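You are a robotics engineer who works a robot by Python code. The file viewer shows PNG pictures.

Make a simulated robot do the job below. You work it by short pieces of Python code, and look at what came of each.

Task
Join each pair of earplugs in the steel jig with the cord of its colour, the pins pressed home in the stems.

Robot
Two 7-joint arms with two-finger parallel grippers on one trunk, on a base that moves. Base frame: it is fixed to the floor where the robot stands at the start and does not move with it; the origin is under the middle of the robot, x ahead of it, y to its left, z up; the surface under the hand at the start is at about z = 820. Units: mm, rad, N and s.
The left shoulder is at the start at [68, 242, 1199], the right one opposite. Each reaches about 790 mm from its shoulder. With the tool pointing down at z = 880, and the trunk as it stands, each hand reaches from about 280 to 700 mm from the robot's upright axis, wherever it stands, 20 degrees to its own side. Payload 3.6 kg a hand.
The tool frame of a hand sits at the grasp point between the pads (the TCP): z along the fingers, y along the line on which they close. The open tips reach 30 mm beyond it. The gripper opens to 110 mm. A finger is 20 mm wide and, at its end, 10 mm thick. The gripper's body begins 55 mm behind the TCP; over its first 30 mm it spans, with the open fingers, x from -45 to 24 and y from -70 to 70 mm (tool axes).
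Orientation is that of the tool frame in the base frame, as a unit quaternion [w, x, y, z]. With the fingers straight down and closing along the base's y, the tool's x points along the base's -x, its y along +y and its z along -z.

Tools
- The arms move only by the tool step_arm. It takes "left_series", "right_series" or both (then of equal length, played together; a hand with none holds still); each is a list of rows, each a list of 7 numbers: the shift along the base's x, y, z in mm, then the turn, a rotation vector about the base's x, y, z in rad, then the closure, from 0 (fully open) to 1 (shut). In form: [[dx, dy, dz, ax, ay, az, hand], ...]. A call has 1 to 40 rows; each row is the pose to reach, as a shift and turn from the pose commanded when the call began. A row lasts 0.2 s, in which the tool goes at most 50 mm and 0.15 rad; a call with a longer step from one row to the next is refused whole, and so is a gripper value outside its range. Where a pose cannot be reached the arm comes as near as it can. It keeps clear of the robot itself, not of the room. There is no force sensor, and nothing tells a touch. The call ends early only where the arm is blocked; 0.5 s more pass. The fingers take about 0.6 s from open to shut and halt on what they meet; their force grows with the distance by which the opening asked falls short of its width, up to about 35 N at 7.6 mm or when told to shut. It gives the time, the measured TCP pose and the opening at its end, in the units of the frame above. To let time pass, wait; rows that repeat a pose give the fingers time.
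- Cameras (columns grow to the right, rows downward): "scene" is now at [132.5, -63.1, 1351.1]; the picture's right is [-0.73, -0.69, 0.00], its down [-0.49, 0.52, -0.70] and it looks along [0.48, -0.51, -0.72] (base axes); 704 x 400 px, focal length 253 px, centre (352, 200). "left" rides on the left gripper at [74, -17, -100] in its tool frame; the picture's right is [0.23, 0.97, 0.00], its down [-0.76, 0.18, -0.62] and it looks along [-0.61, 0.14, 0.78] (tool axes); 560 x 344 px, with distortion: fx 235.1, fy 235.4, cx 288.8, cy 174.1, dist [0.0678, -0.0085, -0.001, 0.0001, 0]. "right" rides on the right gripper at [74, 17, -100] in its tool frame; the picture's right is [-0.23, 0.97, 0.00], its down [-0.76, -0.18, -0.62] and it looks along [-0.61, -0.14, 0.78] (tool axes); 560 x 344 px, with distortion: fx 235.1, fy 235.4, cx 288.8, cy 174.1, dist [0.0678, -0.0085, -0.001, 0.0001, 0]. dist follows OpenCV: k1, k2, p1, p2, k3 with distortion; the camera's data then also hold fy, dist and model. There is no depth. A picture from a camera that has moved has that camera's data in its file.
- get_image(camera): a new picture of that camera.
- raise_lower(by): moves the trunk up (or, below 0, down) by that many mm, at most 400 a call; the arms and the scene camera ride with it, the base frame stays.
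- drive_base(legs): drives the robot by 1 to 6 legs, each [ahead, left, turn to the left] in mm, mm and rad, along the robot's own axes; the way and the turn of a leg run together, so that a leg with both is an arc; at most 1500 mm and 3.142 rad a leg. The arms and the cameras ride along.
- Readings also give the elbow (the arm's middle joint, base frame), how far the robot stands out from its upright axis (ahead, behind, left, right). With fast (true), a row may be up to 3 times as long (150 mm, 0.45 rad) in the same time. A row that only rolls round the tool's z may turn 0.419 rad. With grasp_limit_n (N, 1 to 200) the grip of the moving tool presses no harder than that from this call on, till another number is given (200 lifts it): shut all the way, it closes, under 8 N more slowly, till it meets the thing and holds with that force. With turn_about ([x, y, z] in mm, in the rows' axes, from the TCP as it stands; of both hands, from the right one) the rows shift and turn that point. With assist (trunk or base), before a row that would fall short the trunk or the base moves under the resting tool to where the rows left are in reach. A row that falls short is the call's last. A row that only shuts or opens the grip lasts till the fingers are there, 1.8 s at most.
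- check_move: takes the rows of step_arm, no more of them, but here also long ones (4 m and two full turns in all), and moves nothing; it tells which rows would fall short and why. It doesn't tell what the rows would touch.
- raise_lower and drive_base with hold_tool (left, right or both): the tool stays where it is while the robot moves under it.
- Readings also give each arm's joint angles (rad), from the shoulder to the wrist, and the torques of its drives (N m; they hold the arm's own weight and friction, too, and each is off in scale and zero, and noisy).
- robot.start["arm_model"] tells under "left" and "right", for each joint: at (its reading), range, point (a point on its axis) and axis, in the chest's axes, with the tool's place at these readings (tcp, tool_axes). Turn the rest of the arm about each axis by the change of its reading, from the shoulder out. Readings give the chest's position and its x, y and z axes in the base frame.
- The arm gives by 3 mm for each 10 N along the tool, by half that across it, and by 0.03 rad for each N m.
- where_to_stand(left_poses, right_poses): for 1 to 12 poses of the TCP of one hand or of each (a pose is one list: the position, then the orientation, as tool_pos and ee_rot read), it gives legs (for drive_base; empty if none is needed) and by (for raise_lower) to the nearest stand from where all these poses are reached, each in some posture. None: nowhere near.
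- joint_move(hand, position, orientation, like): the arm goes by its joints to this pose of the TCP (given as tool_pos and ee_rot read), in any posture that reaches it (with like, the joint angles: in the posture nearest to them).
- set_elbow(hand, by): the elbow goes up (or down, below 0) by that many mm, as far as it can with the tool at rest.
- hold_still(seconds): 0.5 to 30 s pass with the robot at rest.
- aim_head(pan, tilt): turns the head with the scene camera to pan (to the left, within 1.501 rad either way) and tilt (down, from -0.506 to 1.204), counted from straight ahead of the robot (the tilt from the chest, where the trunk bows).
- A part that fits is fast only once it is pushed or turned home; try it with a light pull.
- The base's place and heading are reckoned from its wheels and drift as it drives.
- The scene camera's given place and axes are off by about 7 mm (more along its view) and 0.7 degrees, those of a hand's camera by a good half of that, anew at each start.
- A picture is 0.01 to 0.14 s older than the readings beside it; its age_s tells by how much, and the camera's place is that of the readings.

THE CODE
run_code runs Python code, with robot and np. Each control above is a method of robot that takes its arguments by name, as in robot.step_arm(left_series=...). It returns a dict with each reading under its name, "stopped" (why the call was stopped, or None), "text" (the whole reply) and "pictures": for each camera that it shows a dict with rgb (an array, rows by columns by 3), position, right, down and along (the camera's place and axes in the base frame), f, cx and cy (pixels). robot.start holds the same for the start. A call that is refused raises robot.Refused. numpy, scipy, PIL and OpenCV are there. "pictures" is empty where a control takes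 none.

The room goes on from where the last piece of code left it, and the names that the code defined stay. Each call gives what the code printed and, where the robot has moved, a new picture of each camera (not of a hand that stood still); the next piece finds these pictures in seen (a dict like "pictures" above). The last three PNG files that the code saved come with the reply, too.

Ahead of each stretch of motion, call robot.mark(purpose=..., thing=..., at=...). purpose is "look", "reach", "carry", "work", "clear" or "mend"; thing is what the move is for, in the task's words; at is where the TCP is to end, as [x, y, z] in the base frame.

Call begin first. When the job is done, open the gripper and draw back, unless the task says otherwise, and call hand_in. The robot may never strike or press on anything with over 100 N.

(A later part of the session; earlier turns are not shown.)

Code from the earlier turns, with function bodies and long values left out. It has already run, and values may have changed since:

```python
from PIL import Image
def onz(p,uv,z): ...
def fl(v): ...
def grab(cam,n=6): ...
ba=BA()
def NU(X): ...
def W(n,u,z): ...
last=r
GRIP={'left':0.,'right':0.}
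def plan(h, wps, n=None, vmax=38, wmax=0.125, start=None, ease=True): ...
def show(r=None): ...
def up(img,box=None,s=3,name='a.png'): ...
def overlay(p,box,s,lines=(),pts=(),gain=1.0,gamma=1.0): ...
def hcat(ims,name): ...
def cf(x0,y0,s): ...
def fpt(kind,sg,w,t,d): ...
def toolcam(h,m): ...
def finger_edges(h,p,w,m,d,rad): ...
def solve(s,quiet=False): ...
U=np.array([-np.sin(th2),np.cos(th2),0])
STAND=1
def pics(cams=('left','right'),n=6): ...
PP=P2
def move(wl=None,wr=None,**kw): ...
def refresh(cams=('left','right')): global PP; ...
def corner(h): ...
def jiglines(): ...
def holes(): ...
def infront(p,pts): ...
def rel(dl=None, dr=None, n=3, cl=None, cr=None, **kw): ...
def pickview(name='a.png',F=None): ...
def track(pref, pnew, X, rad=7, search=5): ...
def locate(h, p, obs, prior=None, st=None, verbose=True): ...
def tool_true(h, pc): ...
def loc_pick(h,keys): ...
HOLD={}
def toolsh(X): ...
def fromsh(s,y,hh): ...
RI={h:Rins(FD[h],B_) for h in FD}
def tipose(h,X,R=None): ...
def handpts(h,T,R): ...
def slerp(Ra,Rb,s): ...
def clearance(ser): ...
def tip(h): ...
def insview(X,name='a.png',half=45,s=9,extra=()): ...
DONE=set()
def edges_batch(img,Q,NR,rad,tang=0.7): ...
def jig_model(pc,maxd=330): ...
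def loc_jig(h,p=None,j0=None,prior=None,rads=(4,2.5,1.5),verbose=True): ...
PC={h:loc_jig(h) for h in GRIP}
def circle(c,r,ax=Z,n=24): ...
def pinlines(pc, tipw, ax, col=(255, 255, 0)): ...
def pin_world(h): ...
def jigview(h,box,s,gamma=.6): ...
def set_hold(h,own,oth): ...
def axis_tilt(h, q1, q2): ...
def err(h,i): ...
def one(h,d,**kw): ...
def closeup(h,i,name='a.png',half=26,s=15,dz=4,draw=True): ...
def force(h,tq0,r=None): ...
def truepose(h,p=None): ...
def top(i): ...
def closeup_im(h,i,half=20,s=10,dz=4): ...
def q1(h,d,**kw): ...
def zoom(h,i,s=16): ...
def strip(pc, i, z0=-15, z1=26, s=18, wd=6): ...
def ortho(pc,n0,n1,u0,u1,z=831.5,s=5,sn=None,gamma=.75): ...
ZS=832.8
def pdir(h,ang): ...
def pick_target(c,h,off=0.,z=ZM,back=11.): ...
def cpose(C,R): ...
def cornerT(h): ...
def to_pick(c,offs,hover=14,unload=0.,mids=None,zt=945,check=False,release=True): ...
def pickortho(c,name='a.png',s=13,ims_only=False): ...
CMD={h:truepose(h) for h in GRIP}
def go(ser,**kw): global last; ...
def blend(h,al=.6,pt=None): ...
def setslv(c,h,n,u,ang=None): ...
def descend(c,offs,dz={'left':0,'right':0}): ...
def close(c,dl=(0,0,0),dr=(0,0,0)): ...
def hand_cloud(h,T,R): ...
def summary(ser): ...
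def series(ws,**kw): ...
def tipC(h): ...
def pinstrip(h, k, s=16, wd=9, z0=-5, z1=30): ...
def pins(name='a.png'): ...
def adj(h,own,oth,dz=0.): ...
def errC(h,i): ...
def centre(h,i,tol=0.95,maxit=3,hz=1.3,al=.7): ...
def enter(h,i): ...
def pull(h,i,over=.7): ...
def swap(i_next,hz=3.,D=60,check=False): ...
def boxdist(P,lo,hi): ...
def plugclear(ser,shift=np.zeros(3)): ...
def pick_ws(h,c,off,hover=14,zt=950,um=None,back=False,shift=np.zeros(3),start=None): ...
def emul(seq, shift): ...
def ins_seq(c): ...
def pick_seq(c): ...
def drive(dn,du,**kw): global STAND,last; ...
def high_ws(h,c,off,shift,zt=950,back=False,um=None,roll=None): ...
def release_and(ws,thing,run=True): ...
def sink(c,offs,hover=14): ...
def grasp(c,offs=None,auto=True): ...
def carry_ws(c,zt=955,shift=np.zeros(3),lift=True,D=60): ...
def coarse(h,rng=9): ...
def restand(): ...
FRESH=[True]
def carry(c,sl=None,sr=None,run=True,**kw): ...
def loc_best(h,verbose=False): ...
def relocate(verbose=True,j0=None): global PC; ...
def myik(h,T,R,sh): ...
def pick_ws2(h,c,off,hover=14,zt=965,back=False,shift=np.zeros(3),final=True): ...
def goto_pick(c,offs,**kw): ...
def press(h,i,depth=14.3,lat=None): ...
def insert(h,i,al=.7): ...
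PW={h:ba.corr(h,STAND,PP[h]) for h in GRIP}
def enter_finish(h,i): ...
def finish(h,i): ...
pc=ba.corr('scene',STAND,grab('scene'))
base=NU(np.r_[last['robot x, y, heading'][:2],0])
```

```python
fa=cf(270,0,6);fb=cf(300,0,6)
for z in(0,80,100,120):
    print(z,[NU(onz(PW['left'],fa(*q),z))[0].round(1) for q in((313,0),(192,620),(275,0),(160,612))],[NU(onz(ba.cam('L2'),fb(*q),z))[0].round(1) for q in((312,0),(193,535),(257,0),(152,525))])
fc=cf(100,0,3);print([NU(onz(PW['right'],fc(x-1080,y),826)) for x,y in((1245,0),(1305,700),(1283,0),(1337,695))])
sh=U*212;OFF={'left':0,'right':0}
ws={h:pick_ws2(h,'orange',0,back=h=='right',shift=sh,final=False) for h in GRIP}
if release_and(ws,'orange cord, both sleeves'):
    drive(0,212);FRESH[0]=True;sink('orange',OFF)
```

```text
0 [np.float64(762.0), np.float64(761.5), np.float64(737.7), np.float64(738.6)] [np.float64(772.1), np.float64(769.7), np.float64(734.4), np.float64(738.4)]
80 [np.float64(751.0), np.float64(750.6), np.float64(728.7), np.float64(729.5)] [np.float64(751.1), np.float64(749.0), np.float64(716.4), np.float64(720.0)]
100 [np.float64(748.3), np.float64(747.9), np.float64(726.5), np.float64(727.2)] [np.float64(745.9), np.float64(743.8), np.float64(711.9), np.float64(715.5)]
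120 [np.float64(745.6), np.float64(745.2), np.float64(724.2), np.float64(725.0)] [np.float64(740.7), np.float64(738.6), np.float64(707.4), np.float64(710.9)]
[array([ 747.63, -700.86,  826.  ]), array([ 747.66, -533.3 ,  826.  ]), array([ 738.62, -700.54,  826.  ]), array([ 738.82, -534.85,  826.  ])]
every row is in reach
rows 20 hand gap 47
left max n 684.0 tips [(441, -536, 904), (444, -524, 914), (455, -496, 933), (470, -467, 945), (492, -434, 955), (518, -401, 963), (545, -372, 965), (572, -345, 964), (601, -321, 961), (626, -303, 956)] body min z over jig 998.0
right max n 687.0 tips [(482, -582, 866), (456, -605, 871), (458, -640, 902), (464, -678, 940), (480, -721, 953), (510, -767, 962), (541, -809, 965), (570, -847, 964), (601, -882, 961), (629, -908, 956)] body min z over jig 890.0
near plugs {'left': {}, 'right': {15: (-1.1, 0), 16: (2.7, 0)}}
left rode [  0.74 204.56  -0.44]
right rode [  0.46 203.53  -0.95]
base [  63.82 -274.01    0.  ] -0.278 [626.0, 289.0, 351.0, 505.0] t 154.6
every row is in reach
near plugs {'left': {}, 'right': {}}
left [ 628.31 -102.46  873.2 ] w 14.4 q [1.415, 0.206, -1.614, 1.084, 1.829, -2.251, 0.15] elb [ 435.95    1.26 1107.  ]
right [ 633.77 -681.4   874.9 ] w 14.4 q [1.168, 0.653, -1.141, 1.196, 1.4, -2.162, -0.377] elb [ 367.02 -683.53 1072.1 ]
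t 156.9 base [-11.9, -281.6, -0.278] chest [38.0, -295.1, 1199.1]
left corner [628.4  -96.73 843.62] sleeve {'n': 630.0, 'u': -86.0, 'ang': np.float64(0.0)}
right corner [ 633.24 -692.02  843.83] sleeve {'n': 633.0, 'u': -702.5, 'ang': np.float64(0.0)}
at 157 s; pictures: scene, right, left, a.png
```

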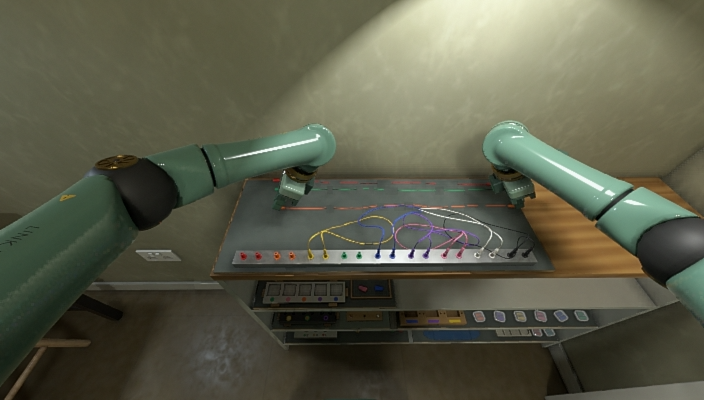

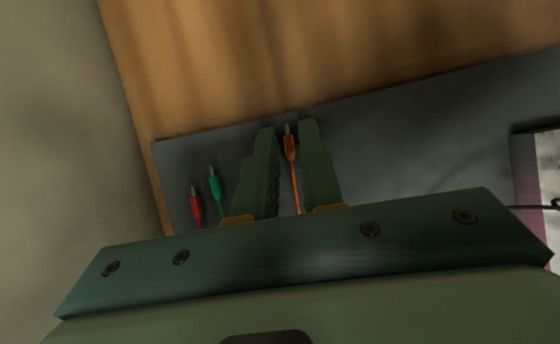

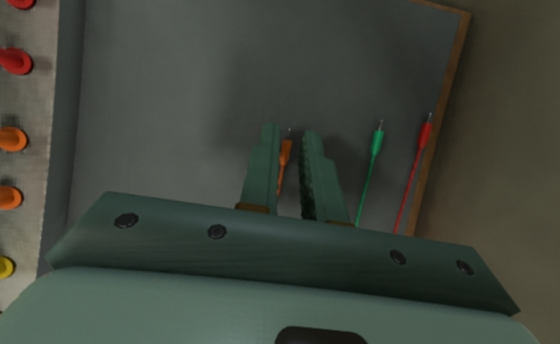

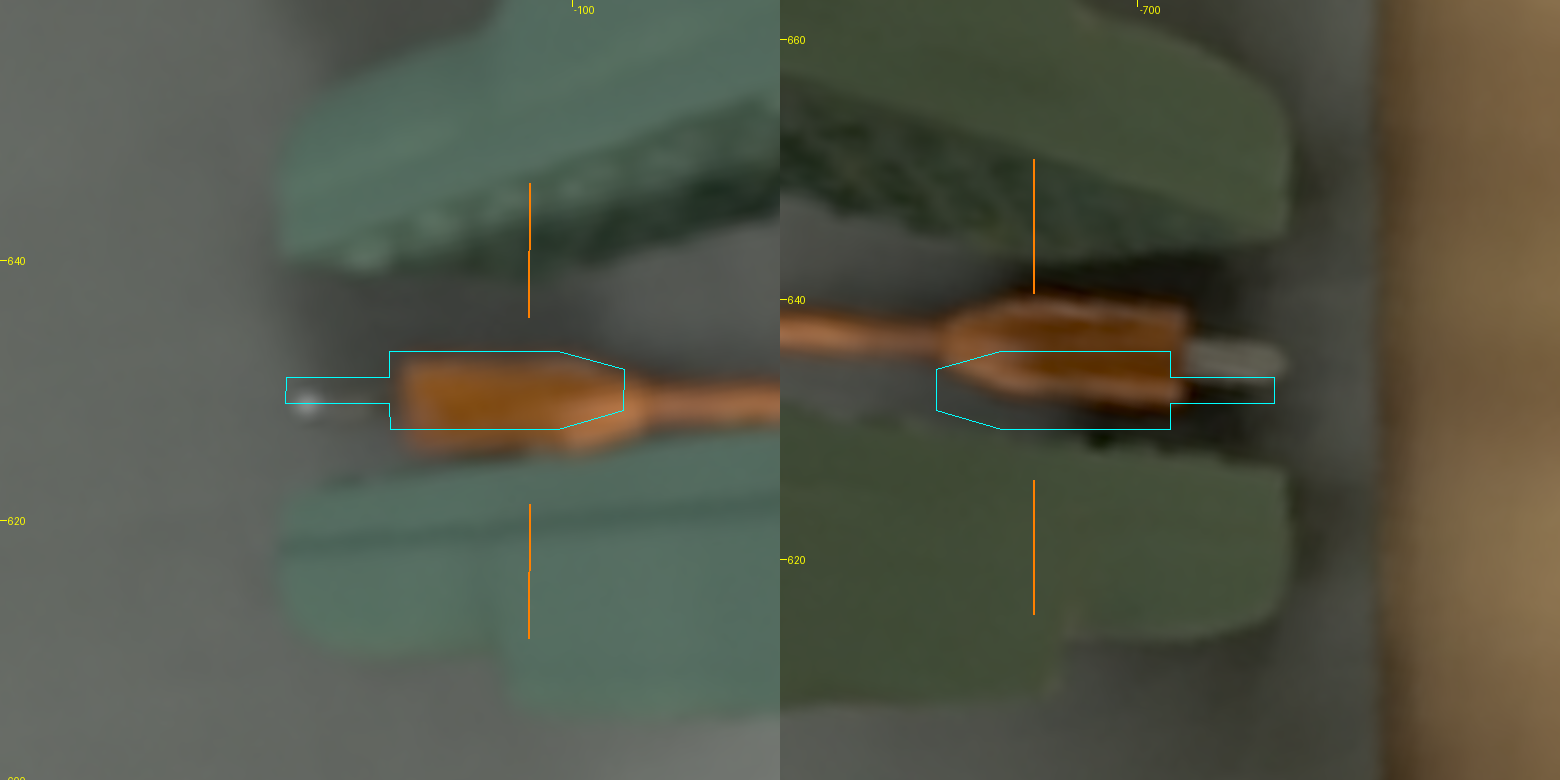

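```python
PO={h:ba.corr(h,STAND,PP[h]) for h in GRIP}
setslv('orange','left',628.8,-87.2,ang=0);setslv('orange','right',635.5,-703.7,ang=-4)
grasp('orange')
```

```text
left corner [628.5  -99.55 829.94] sleeve {'n': 628.8, 'u': -87.2, 'ang': np.float64(0.0)}
right corner [ 635.99 -693.74  830.54] sleeve {'n': 635.5, 'u': -703.7, 'ang': np.float64(-0.07)}
widths 5.0 5.3
left corner [628.45 -99.09 830.1 ] sleeve {'n': 628.8, 'u': -87.2, 'ang': np.float64(0.0)}
right corner [ 636.32 -693.76  830.32] sleeve {'n': 635.5, 'u': -703.7, 'ang': np.float64(-0.07)}
at 159 s; pictures: scene, right, left, a.png
```

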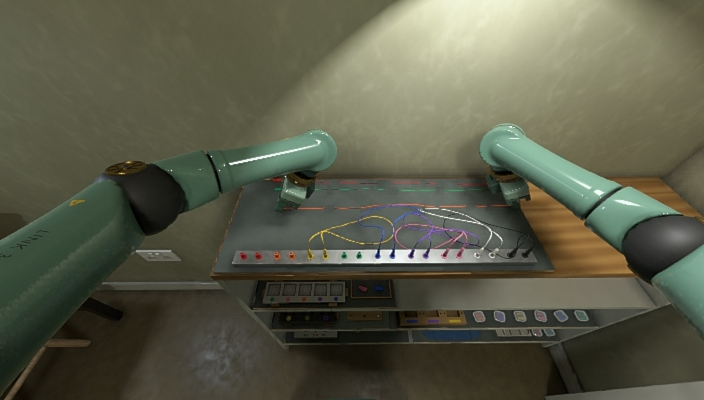

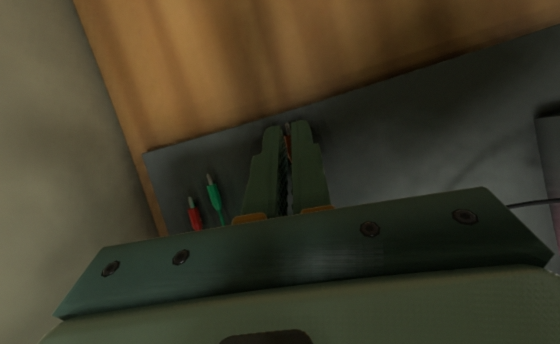

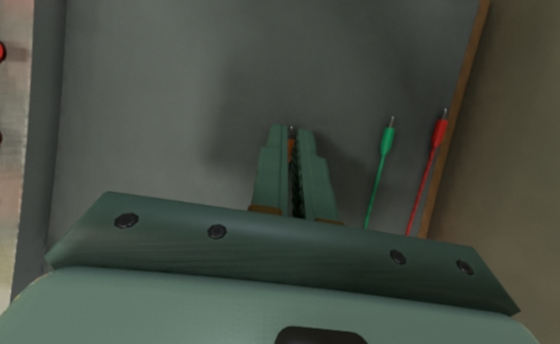

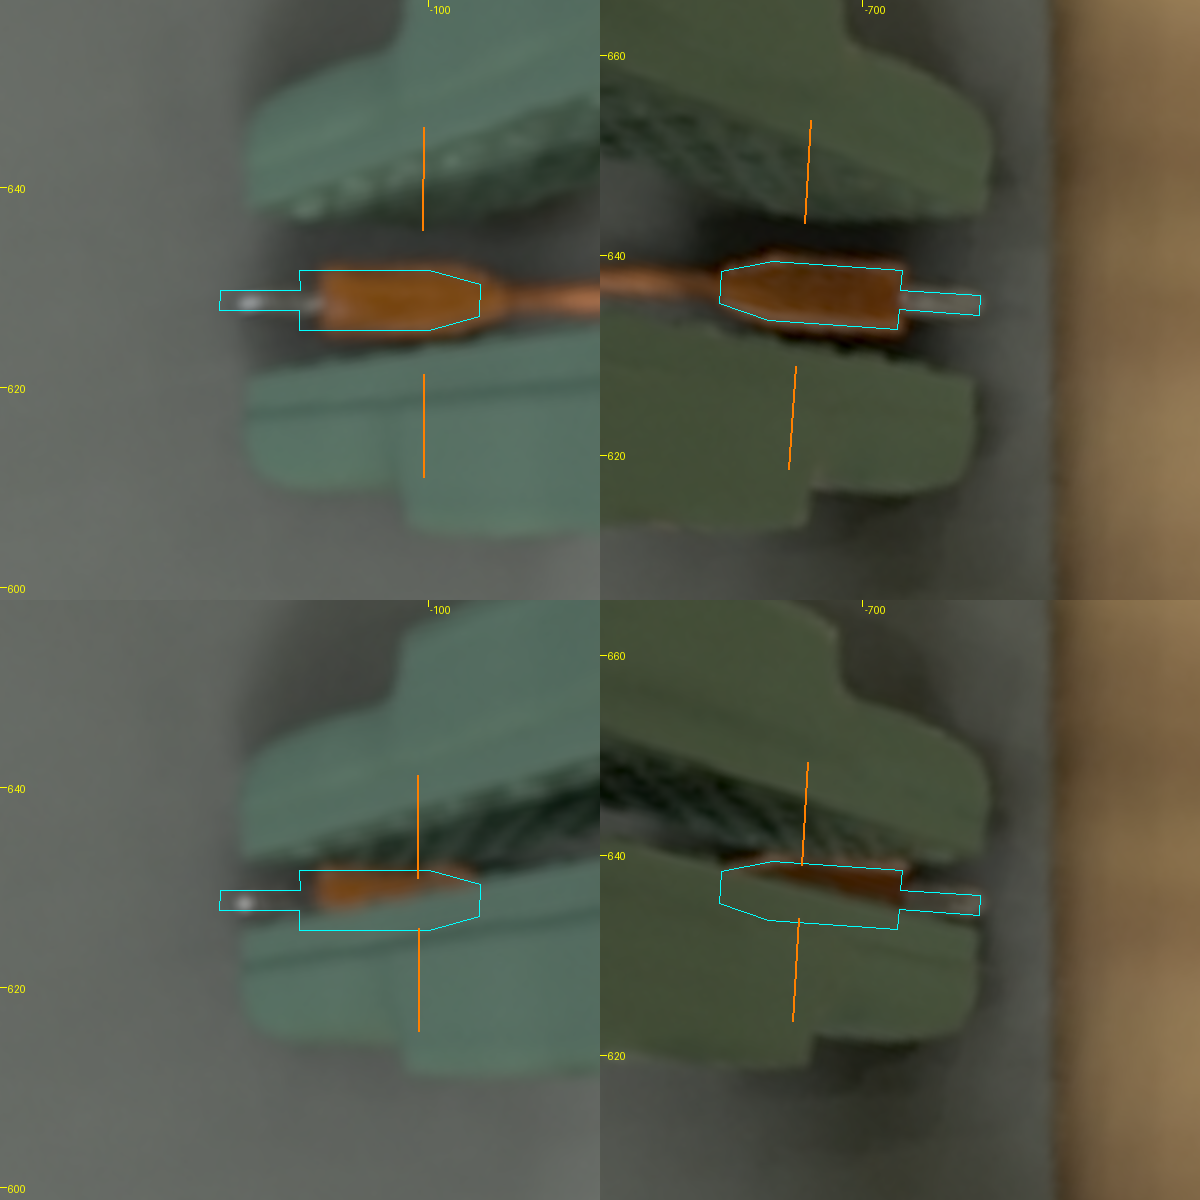

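```python
for h in GRIP: print(blend(h,.4))
HOLD['left']=fromsh(18.4,0,2.6);HOLD['right']=fromsh(18.7,0,2.6)
def half_ws(pl,pr,rot=.65,zt=960):
    ws={}
    for h,sg,e in(('left',-1,pl),('right',1,pr)):
        t=NU(tipC(h));R0_=CMD[h][1];mix=lambda s,z:W(t[0]+(e[0]-t[0])*s,t[1]+(e[1]-t[1])*s+sg*10,z)
        pts=[(0,W(t[0],t[1]+sg*5,860)),(.15,mix(.15,zt-25)),(rot,W(e[0],e[1],zt))]
        ws[h]=[(*tipose(h,X,slerp(R0_,RI[h],s)),1.) for s,X in pts]
    return ws
ws=half_ws((585,-95),(640,-370));ser=series(ws);tx=robot.check_move(**ser)['text'];print(tx);summary(ser)
if tx.startswith('every'):
    robot.mark(purpose='carry',thing='orange cord',at=fl(ws['left'][-1][0]));go(ser);refresh();show()
    PS=grab('scene');up(PS['rgb'],(200,130,560,290),4.5,'s.png')
```

```text
[-0.35 -0.89  0.3 ]
[ 0.05 -1.03  0.52]
every row is in reach
rows 13 hand gap 205
left max n 683.0 tips [(629, -92, 845), (626, -98, 907), (620, -103, 945), (612, -106, 956), (603, -105, 963), (591, -101, 968), (585, -98, 970)] body min z over jig 1015.0
right max n 697.0 tips [(636, -700, 845), (636, -678, 903), (637, -629, 943), (638, -568, 954), (639, -494, 963), (640, -408, 969), (640, -367, 970)] body min z over jig 1061.0
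left [575.09 -86.1  996.3 ] w 5.0 q [1.232, 0.915, -1.08, 1.993, 1.691, -1.541, 0.36] elb [ 333.09  194.59 1114.6 ]
right [ 629.3  -372.96  997.6 ] w 5.3 q [1.145, 0.466, -0.88, 1.702, 1.576, -1.833, 0.454] elb [ 385.34 -636.62 1058.  ]
t 162.6 base [-11.9, -281.6, -0.278] chest [37.8, -294.9, 1199.4]
at 163 s; pictures: scene, right, left, s.png
```

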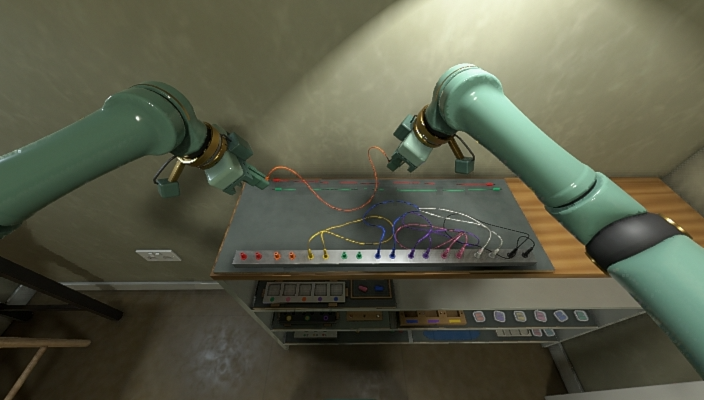

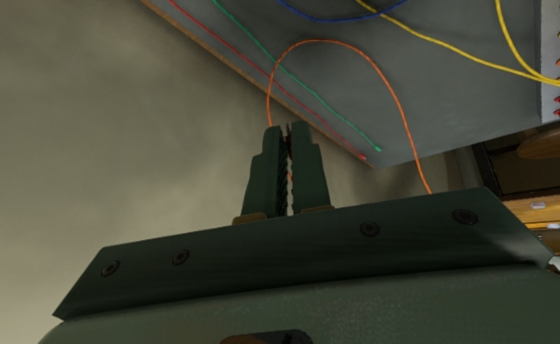

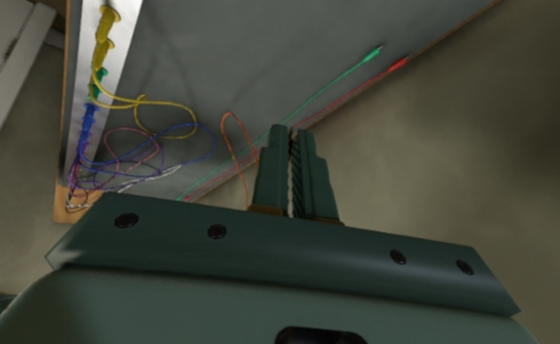

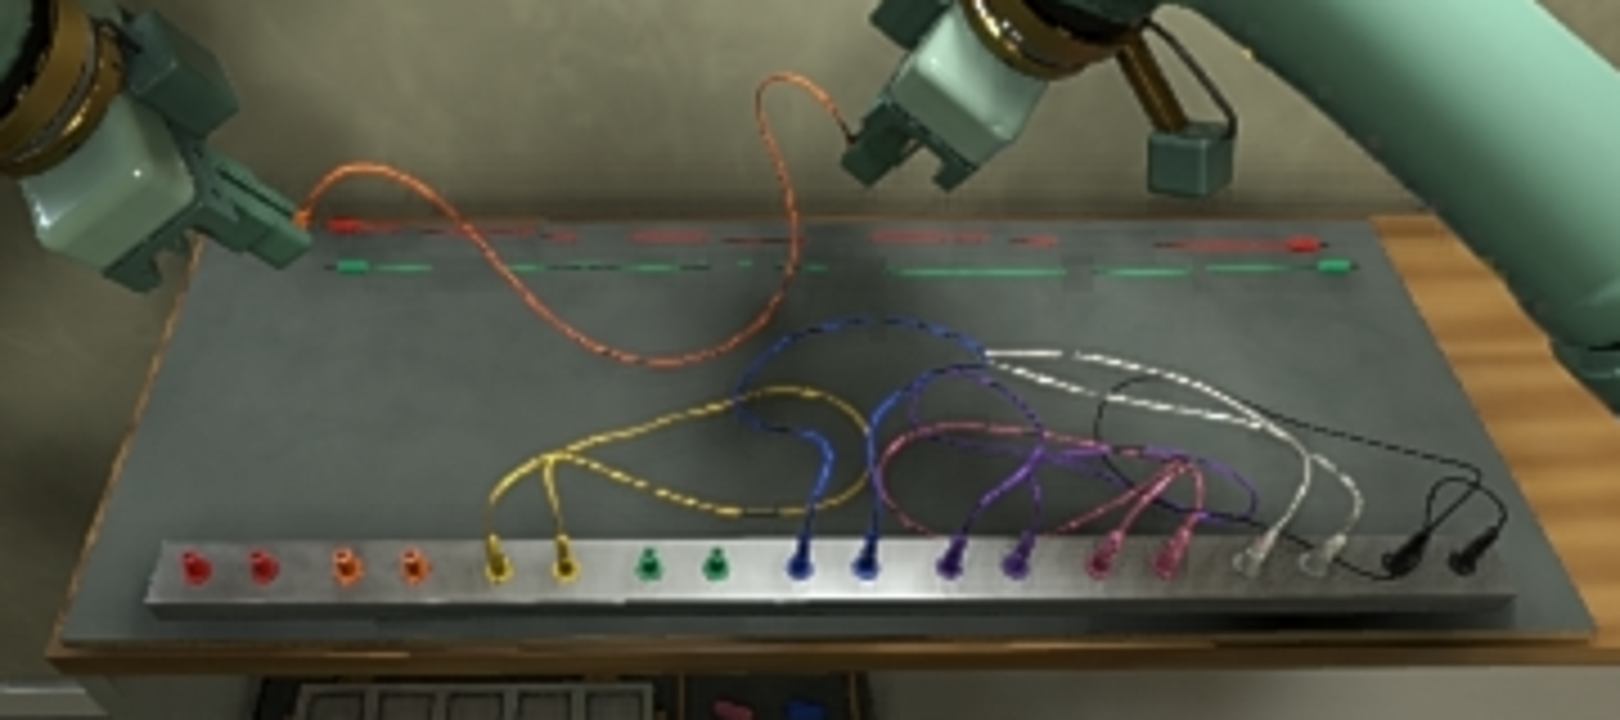

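```python
import inspect
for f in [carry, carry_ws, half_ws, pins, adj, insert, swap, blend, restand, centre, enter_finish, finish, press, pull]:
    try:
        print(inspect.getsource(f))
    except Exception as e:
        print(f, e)
print(HOLD, FRESH, STAND, GRIP)
```

```text
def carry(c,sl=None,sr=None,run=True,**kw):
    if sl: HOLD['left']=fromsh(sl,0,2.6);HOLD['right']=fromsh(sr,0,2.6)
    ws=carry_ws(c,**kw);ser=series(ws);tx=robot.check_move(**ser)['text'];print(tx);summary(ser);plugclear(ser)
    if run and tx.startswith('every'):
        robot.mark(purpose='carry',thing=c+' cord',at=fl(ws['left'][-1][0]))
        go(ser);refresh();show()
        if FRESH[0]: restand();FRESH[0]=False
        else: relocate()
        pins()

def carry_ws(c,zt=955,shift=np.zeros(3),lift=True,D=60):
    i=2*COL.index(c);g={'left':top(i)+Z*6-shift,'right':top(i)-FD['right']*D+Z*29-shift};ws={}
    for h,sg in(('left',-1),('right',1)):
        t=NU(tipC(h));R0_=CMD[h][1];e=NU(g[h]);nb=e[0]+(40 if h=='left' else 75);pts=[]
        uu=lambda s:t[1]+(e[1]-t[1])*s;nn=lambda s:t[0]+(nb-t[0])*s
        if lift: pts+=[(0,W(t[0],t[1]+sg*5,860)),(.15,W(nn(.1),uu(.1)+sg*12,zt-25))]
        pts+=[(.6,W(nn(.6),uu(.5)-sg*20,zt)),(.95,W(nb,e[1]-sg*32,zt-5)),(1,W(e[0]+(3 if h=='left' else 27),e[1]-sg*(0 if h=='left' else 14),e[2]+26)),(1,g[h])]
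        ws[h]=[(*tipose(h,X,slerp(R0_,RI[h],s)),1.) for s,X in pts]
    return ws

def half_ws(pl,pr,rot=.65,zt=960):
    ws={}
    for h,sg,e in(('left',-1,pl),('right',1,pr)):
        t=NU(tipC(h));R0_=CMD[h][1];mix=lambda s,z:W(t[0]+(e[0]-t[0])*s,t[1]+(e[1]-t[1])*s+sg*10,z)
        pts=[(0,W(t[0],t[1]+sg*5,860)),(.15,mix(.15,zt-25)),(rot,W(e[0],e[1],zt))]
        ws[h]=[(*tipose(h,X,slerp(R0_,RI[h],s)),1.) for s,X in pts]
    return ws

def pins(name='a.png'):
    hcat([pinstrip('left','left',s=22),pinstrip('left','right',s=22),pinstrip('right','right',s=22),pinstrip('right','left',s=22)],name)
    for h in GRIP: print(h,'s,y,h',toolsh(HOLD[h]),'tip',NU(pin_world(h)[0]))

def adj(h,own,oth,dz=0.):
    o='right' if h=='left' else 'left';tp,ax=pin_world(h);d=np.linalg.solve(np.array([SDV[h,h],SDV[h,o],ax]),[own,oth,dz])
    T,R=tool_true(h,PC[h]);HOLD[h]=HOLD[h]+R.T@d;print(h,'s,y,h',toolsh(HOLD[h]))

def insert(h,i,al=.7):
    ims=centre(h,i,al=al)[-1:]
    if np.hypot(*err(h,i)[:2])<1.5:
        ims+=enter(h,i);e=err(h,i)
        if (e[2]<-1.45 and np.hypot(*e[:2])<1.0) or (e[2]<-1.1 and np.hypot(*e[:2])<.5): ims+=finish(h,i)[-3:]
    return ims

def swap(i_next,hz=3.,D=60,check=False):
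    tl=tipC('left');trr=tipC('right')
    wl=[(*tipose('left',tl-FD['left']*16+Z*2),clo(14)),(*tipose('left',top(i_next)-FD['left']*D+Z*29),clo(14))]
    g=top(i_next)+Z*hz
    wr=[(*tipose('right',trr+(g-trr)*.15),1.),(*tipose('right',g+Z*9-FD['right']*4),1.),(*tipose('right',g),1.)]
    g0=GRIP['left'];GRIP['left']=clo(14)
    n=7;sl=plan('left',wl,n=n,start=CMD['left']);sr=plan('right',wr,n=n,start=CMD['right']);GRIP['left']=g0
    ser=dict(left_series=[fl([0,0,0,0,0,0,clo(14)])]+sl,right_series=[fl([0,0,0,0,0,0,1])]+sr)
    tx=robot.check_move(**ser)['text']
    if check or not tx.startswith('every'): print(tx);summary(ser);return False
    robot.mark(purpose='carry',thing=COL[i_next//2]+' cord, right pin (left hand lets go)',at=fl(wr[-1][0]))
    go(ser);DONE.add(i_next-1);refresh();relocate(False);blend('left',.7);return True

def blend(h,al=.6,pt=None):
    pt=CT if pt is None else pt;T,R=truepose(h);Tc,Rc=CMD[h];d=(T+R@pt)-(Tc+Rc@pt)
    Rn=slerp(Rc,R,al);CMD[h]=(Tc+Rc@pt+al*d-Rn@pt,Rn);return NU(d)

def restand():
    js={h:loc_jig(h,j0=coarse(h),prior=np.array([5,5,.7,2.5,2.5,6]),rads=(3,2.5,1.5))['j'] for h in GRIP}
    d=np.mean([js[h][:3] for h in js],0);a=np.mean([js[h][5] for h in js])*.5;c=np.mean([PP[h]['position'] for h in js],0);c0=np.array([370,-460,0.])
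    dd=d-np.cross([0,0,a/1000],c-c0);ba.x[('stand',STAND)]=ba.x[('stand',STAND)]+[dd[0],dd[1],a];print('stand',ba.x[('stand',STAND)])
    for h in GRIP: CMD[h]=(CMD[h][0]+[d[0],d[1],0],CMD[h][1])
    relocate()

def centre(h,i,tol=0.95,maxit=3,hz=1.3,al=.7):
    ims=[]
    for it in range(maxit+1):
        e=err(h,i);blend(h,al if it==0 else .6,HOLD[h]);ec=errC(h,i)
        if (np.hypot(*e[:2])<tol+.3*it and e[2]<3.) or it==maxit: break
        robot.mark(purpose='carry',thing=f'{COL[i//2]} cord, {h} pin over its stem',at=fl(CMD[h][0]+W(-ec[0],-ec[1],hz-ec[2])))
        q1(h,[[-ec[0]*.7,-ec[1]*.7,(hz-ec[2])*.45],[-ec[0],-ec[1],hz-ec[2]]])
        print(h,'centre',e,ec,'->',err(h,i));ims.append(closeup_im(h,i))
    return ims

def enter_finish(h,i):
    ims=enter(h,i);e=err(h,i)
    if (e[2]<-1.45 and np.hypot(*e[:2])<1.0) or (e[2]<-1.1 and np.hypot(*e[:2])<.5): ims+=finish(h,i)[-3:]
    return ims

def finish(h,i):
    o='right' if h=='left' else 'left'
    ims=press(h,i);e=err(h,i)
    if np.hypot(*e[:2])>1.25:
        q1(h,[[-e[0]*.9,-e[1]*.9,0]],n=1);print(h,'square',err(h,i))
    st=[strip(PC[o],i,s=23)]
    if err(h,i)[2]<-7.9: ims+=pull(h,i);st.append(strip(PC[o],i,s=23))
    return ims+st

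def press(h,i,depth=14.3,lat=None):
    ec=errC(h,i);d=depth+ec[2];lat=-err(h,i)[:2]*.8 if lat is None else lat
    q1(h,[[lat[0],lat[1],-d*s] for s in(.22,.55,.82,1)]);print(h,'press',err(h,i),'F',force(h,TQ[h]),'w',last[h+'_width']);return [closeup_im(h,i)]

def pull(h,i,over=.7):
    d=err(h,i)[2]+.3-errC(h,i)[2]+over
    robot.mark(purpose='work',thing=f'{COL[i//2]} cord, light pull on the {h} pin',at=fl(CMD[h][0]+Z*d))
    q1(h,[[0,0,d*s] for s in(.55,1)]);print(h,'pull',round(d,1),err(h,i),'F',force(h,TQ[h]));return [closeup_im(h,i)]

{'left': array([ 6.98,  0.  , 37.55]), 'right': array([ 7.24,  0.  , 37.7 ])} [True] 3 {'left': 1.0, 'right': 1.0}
at 163 s; pictures: none, as the robot has not moved
```

```python
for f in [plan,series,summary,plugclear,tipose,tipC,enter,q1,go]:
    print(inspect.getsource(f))
for h in GRIP: print(h,NU(tipC(h)))
ws=carry_ws('orange',lift=False,zt=960);ser=series(ws);print(robot.check_move(**ser)['text']);summary(ser);plugclear(ser)
hcat([seen[k]['rgb'] if k in seen else grab(k)['rgb'] for k in('left','right')],'a.png')
```

```text
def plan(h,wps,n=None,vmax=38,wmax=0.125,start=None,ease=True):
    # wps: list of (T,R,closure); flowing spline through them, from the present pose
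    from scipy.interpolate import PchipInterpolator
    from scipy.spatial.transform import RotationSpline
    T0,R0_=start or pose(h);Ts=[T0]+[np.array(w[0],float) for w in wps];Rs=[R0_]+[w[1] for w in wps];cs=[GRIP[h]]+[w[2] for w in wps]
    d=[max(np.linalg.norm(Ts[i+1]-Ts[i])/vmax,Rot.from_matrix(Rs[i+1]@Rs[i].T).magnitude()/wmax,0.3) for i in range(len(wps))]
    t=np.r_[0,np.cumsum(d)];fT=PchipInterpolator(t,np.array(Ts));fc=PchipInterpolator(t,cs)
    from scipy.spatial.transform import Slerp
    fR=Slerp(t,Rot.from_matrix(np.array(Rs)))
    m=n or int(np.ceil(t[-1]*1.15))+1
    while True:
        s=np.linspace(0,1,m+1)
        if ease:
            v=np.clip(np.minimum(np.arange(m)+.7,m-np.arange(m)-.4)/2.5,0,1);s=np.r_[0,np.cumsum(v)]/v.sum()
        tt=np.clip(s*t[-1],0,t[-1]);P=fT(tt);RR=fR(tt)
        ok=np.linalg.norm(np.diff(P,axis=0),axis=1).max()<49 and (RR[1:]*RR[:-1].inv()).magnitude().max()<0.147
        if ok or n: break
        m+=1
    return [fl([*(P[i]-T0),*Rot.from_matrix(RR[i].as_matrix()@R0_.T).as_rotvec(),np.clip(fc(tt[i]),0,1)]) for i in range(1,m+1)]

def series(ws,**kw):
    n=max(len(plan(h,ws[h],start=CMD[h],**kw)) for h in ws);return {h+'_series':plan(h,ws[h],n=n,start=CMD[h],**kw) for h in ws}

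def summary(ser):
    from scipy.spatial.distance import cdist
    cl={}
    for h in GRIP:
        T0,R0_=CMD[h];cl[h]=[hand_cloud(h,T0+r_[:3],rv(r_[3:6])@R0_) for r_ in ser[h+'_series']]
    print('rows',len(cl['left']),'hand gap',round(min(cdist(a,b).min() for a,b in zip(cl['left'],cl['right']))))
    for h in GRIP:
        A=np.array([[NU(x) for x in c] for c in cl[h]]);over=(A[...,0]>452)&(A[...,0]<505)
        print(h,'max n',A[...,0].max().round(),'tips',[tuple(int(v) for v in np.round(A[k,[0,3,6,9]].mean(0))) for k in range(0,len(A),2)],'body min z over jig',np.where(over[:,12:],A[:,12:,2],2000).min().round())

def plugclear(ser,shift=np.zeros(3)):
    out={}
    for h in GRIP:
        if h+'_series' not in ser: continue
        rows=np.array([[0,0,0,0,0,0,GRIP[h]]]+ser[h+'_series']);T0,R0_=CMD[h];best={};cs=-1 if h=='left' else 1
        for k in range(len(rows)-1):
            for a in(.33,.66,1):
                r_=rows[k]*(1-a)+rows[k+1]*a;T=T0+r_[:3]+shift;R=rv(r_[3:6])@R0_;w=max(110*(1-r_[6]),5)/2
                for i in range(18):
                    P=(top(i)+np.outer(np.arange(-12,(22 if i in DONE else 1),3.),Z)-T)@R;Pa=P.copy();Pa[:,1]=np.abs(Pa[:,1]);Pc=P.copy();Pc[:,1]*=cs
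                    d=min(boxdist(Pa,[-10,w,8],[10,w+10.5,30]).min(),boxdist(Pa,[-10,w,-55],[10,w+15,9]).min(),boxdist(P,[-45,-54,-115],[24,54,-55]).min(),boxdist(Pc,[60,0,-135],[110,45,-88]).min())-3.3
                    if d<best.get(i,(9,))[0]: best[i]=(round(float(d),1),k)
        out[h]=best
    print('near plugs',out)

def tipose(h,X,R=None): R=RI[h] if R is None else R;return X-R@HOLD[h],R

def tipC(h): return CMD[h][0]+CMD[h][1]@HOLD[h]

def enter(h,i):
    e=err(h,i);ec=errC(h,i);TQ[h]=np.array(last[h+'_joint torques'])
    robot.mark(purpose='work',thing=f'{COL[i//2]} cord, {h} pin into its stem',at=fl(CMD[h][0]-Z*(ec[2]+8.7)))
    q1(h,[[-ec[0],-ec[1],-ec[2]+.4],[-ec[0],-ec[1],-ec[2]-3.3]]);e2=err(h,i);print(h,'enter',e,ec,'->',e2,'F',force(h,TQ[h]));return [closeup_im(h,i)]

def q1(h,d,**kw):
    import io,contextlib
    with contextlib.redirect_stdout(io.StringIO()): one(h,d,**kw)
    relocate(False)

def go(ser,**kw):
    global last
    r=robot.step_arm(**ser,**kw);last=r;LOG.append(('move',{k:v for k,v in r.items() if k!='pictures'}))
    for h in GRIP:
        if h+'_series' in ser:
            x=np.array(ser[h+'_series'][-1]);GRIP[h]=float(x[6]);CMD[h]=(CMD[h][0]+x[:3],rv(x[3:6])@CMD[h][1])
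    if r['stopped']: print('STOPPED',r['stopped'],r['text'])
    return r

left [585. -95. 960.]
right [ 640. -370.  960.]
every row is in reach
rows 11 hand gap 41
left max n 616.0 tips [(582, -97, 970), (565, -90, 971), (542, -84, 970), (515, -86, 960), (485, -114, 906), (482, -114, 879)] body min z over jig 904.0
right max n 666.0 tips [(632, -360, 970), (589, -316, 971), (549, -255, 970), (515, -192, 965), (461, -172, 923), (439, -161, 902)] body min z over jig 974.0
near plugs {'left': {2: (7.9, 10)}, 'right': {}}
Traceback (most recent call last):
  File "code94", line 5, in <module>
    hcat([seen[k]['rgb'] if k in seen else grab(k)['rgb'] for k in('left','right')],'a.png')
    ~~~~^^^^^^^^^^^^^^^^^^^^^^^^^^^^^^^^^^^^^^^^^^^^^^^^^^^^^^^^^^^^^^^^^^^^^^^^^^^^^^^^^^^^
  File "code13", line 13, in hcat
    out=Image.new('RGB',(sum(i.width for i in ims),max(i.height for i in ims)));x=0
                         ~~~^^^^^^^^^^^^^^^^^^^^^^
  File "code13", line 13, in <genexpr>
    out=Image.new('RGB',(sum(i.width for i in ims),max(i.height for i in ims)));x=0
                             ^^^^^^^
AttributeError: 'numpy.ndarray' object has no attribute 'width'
at 163 s; pictures: scene
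```

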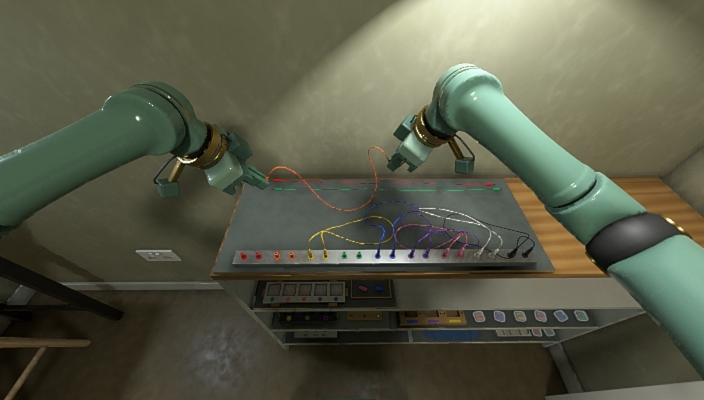

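```python
carry('orange',lift=False,zt=960)
```

```text
every row is in reach
rows 11 hand gap 41
left max n 616.0 tips [(582, -97, 970), (565, -90, 971), (542, -84, 970), (515, -86, 960), (485, -114, 906), (482, -114, 879)] body min z over jig 904.0
right max n 666.0 tips [(632, -360, 970), (589, -316, 971), (549, -255, 970), (515, -192, 965), (461, -172, 923), (439, -161, 902)] body min z over jig 974.0
near plugs {'left': {2: (7.9, 10)}, 'right': {}}
left [464.52 -93.45 895.1 ] w 5.0 q [0.332, 1.176, -0.855, 2.304, 0.536, -0.517, 0.661] elb [ 186.54  249.18 1061.2 ]
right [ 418.23 -174.9   919.7 ] w 5.3 q [0.291, 0.105, -1.054, 2.164, 0.272, -1.393, 0.74] elb [ 193.23 -524.84  884.8 ]
t 165.9 base [-11.9, -281.6, -0.278] chest [37.8, -294.7, 1198.9]
left jit [ 0.89  3.1  -0.81] [-0.1   0.73 -4.56] [ 0.03 -0.09] med 0.12 136 {0: 0.07, 1: -0.05, 2: -0.05, 3: -0.15, 4: 0.2, 5: 0.25, 6: -0.15, 7: -0.15}
right jit [-0.73  0.91  0.09] [ 3.76  0.36 -0.26] [ 0.05 -0.14] med 0.14 121 {0: -0.01, 1: -0.0, 2: 0.11, 3: 0.16, 4: -0.26, 5: 0.14, 6: -0.01}
stand [ 0.3  -0.16 -1.64]
left [136, 136, 136, 136] [ 0.53  1.09 -0.82] {0: 0.05, 1: -0.05, 2: -0.05, 3: -0.15, 4: 0.24, 5: 0.25, 6: -0.15, 7: -0.15}
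right [121, 121, 121, 121] [-0.7  -1.1   0.15] {0: -0.01, 1: 0.01, 2: 0.13, 3: 0.14, 4: -0.28, 5: 0.03, 6: 0.05}
left s,y,h [18.4  0.   2.6] tip [ 485.4  -114.44  869.87]
right s,y,h [18.7  0.   2.6] tip [ 438.38 -156.14  894.21]
at 166 s; pictures: scene, right, left, a.png
```

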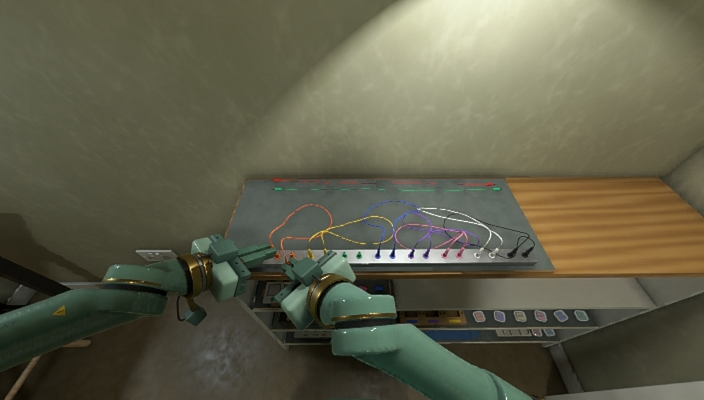

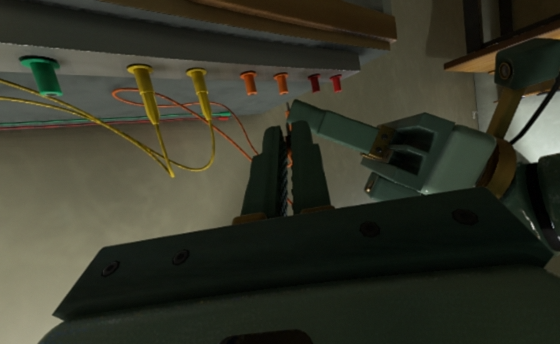

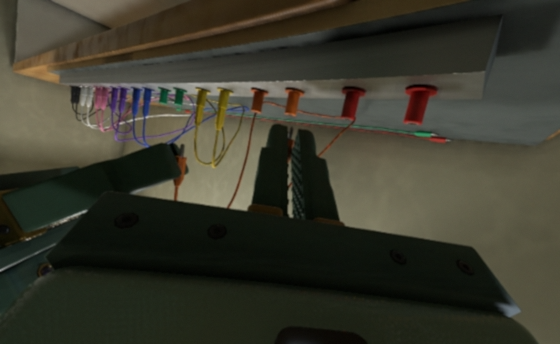

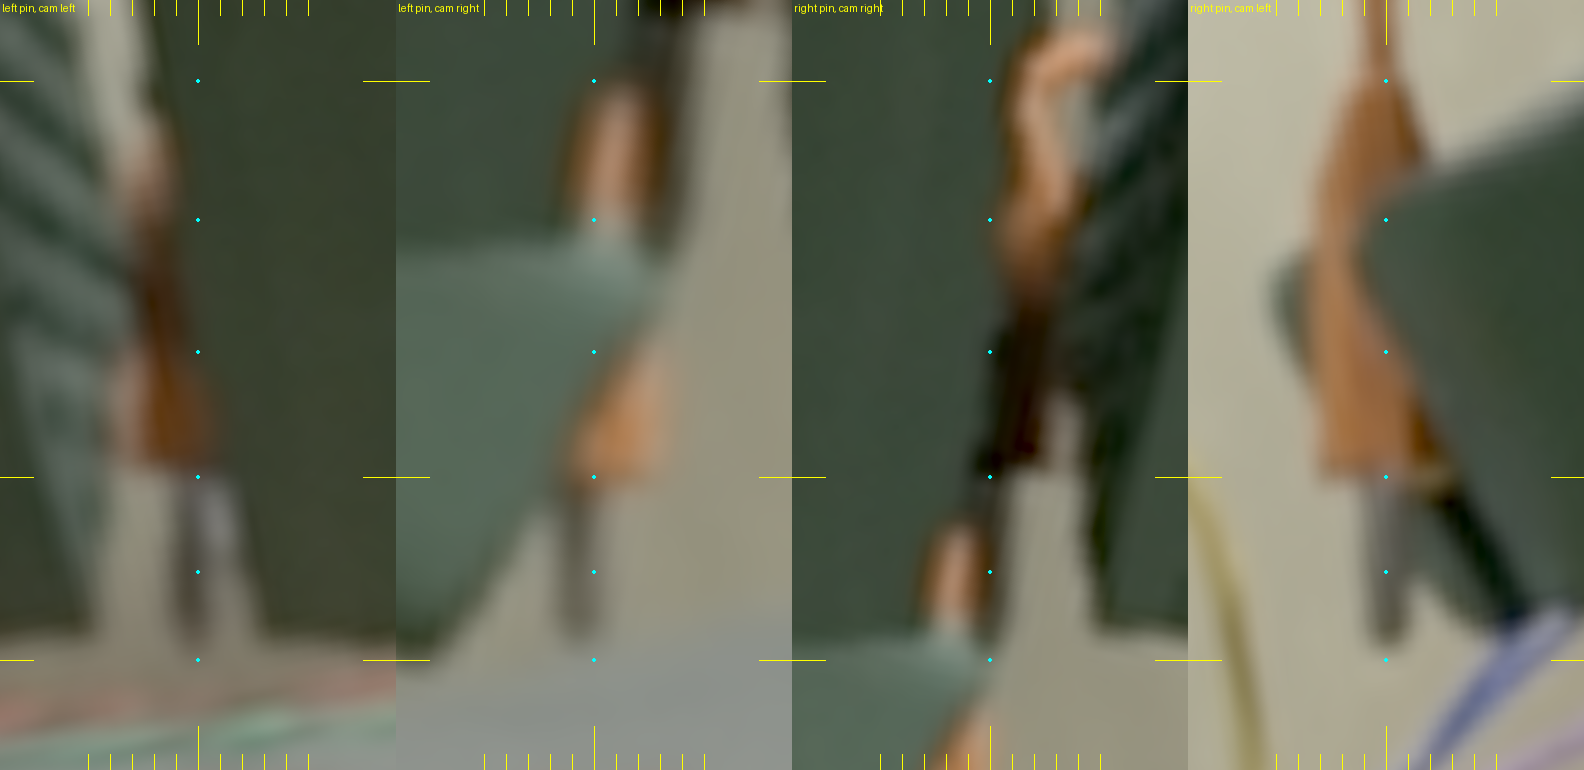

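```python
adj('left',-.35,-.7,-.2)
im=pinstrip('right','right',s=22);a=np.array(im).astype(float);im2=Image.fromarray(np.clip((a/255)**.5*255*1.2,0,255).astype('uint8'))
hcat([pinstrip('left','left',s=22),pinstrip('left','right',s=22),im2],'a.png')
print(err('left',2))
```

```text
left s,y,h [18.6   0.27  3.28]
[1.48 2.41 6.67]
at 166 s; pictures: a.png
```

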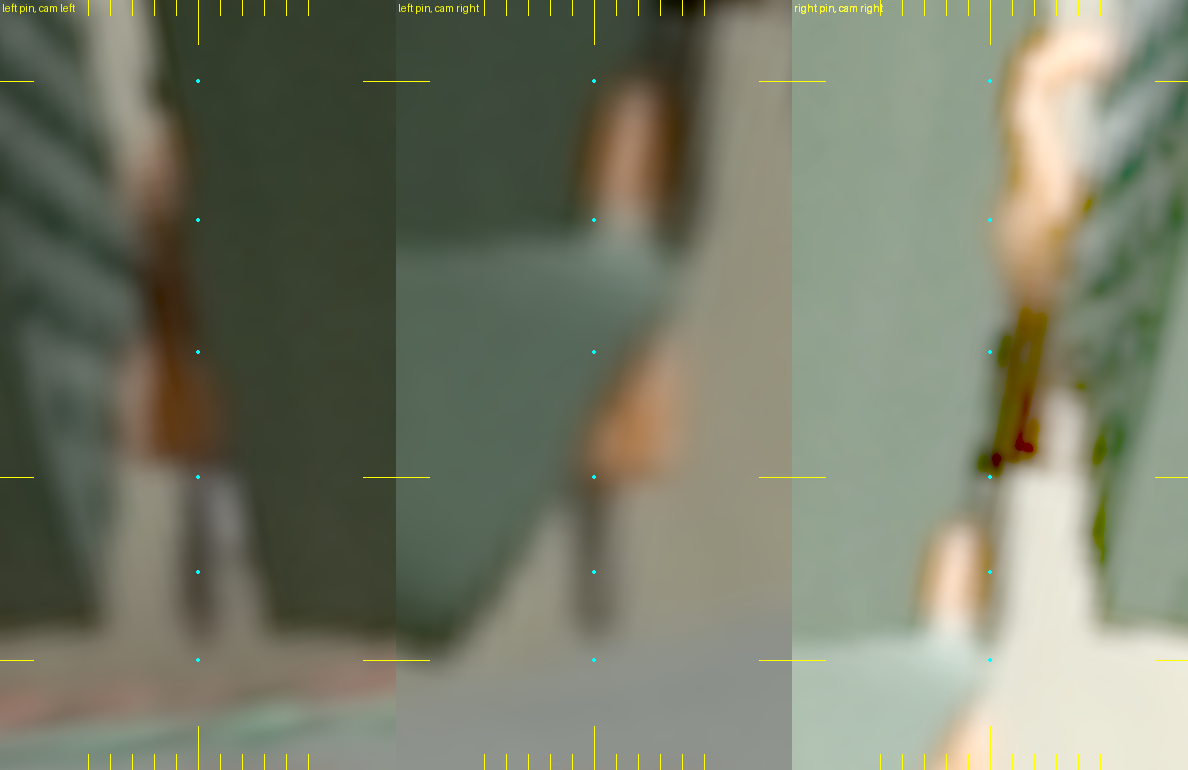

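```python
adj('left',0,0,.5);adj('right',-.15,.1,.3);blend('right',.7,HOLD['right'])
ims=insert('left',2);hcat(ims,'a.png')
```

```text
left s,y,h [18.1   0.27  3.28]
right s,y,h [18.4   0.16  2.66]
left centre [1.49 2.41 7.17] [0.98 2.49 6.91] -> [0.33 0.09 0.41]
left enter [0.33 0.09 0.41] [0.2  0.06 0.77] -> [ 0.49 -0.03 -1.61] F [ 1.62 -0.57 -2.6 ]
left press [ 0.36  0.27 -8.76] F [  2.26  -1.3  -12.55] w 5.0
left pull 6.1 [ 0.65  0.05 -8.9 ] F [-2.14  2.3   2.24]
at 169 s; pictures: scene, left, a.png
```

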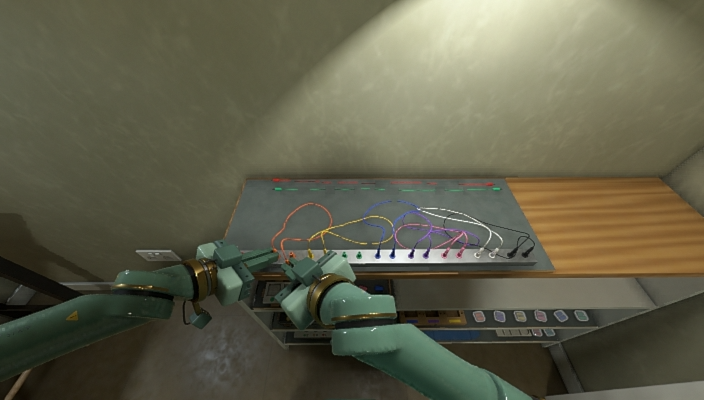

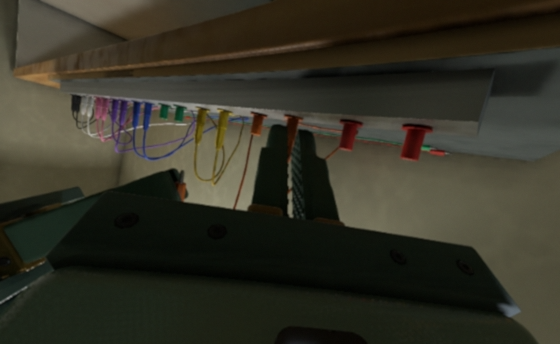

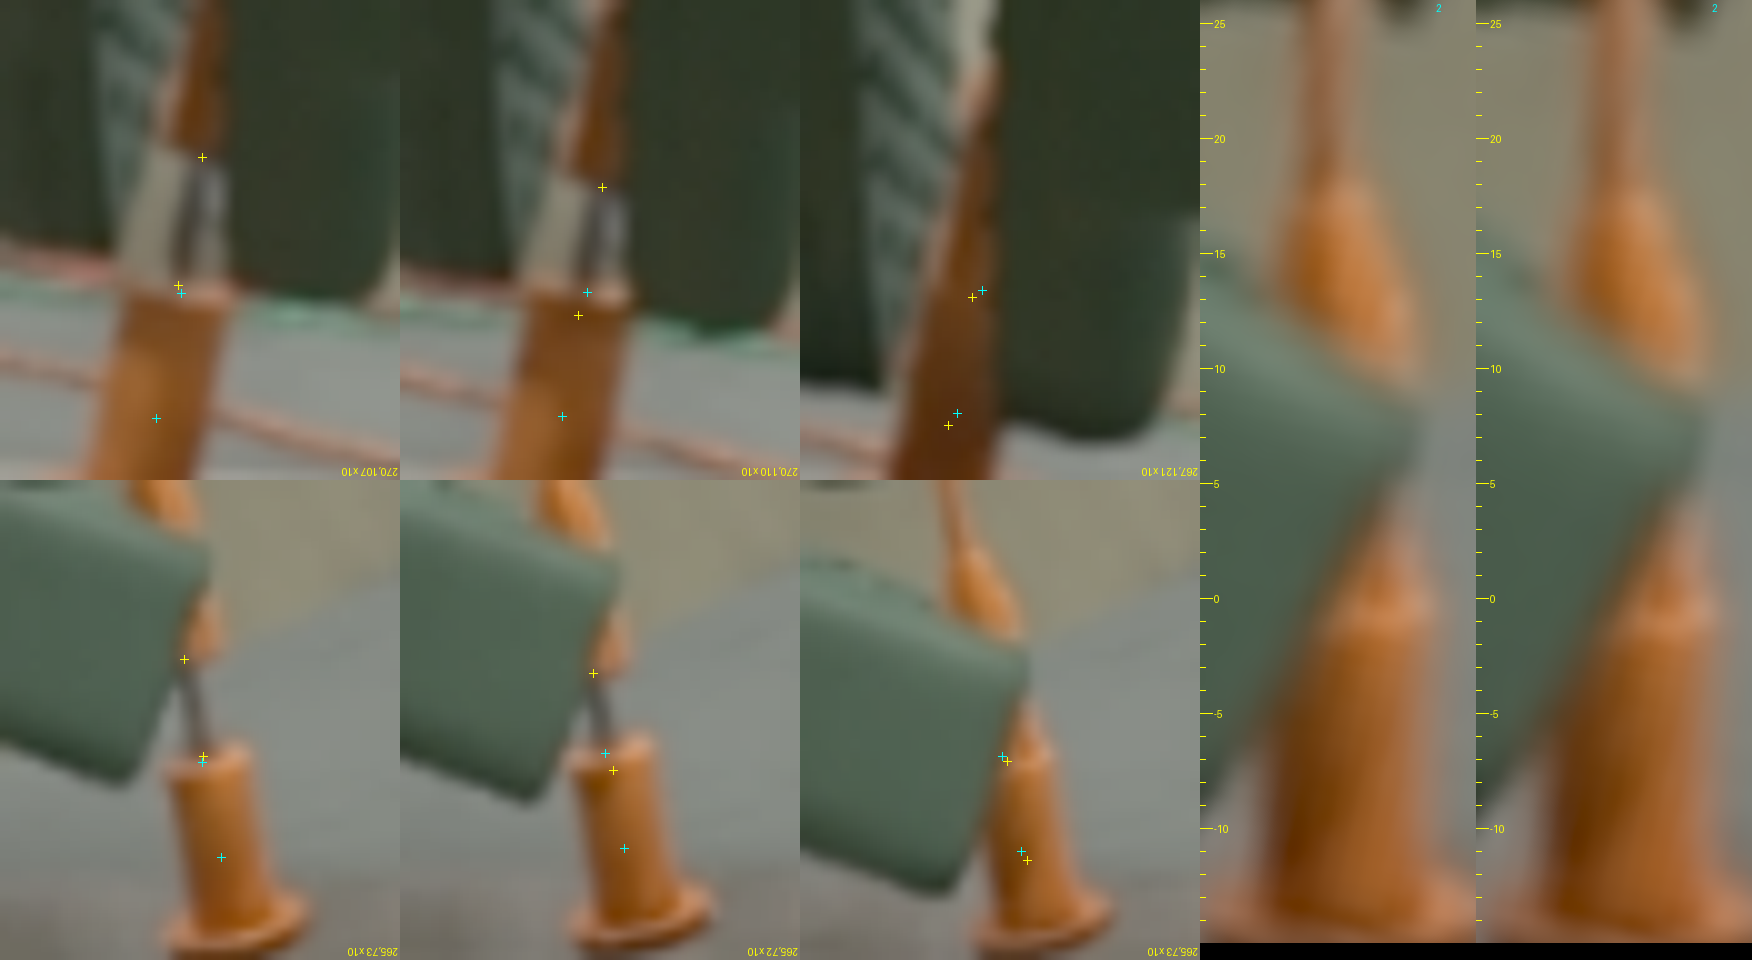

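```python
if swap(3):
    hcat([pinstrip('right','right',s=22),pinstrip('right','left',s=22),strip(PC['right'],2,s=18),strip(PC['left'],2,s=18)],'a.png');print(err('right',3))
```

```text
[-0.29 -1.57  2.53]
at 172 s; pictures: scene, right, left, a.png
```

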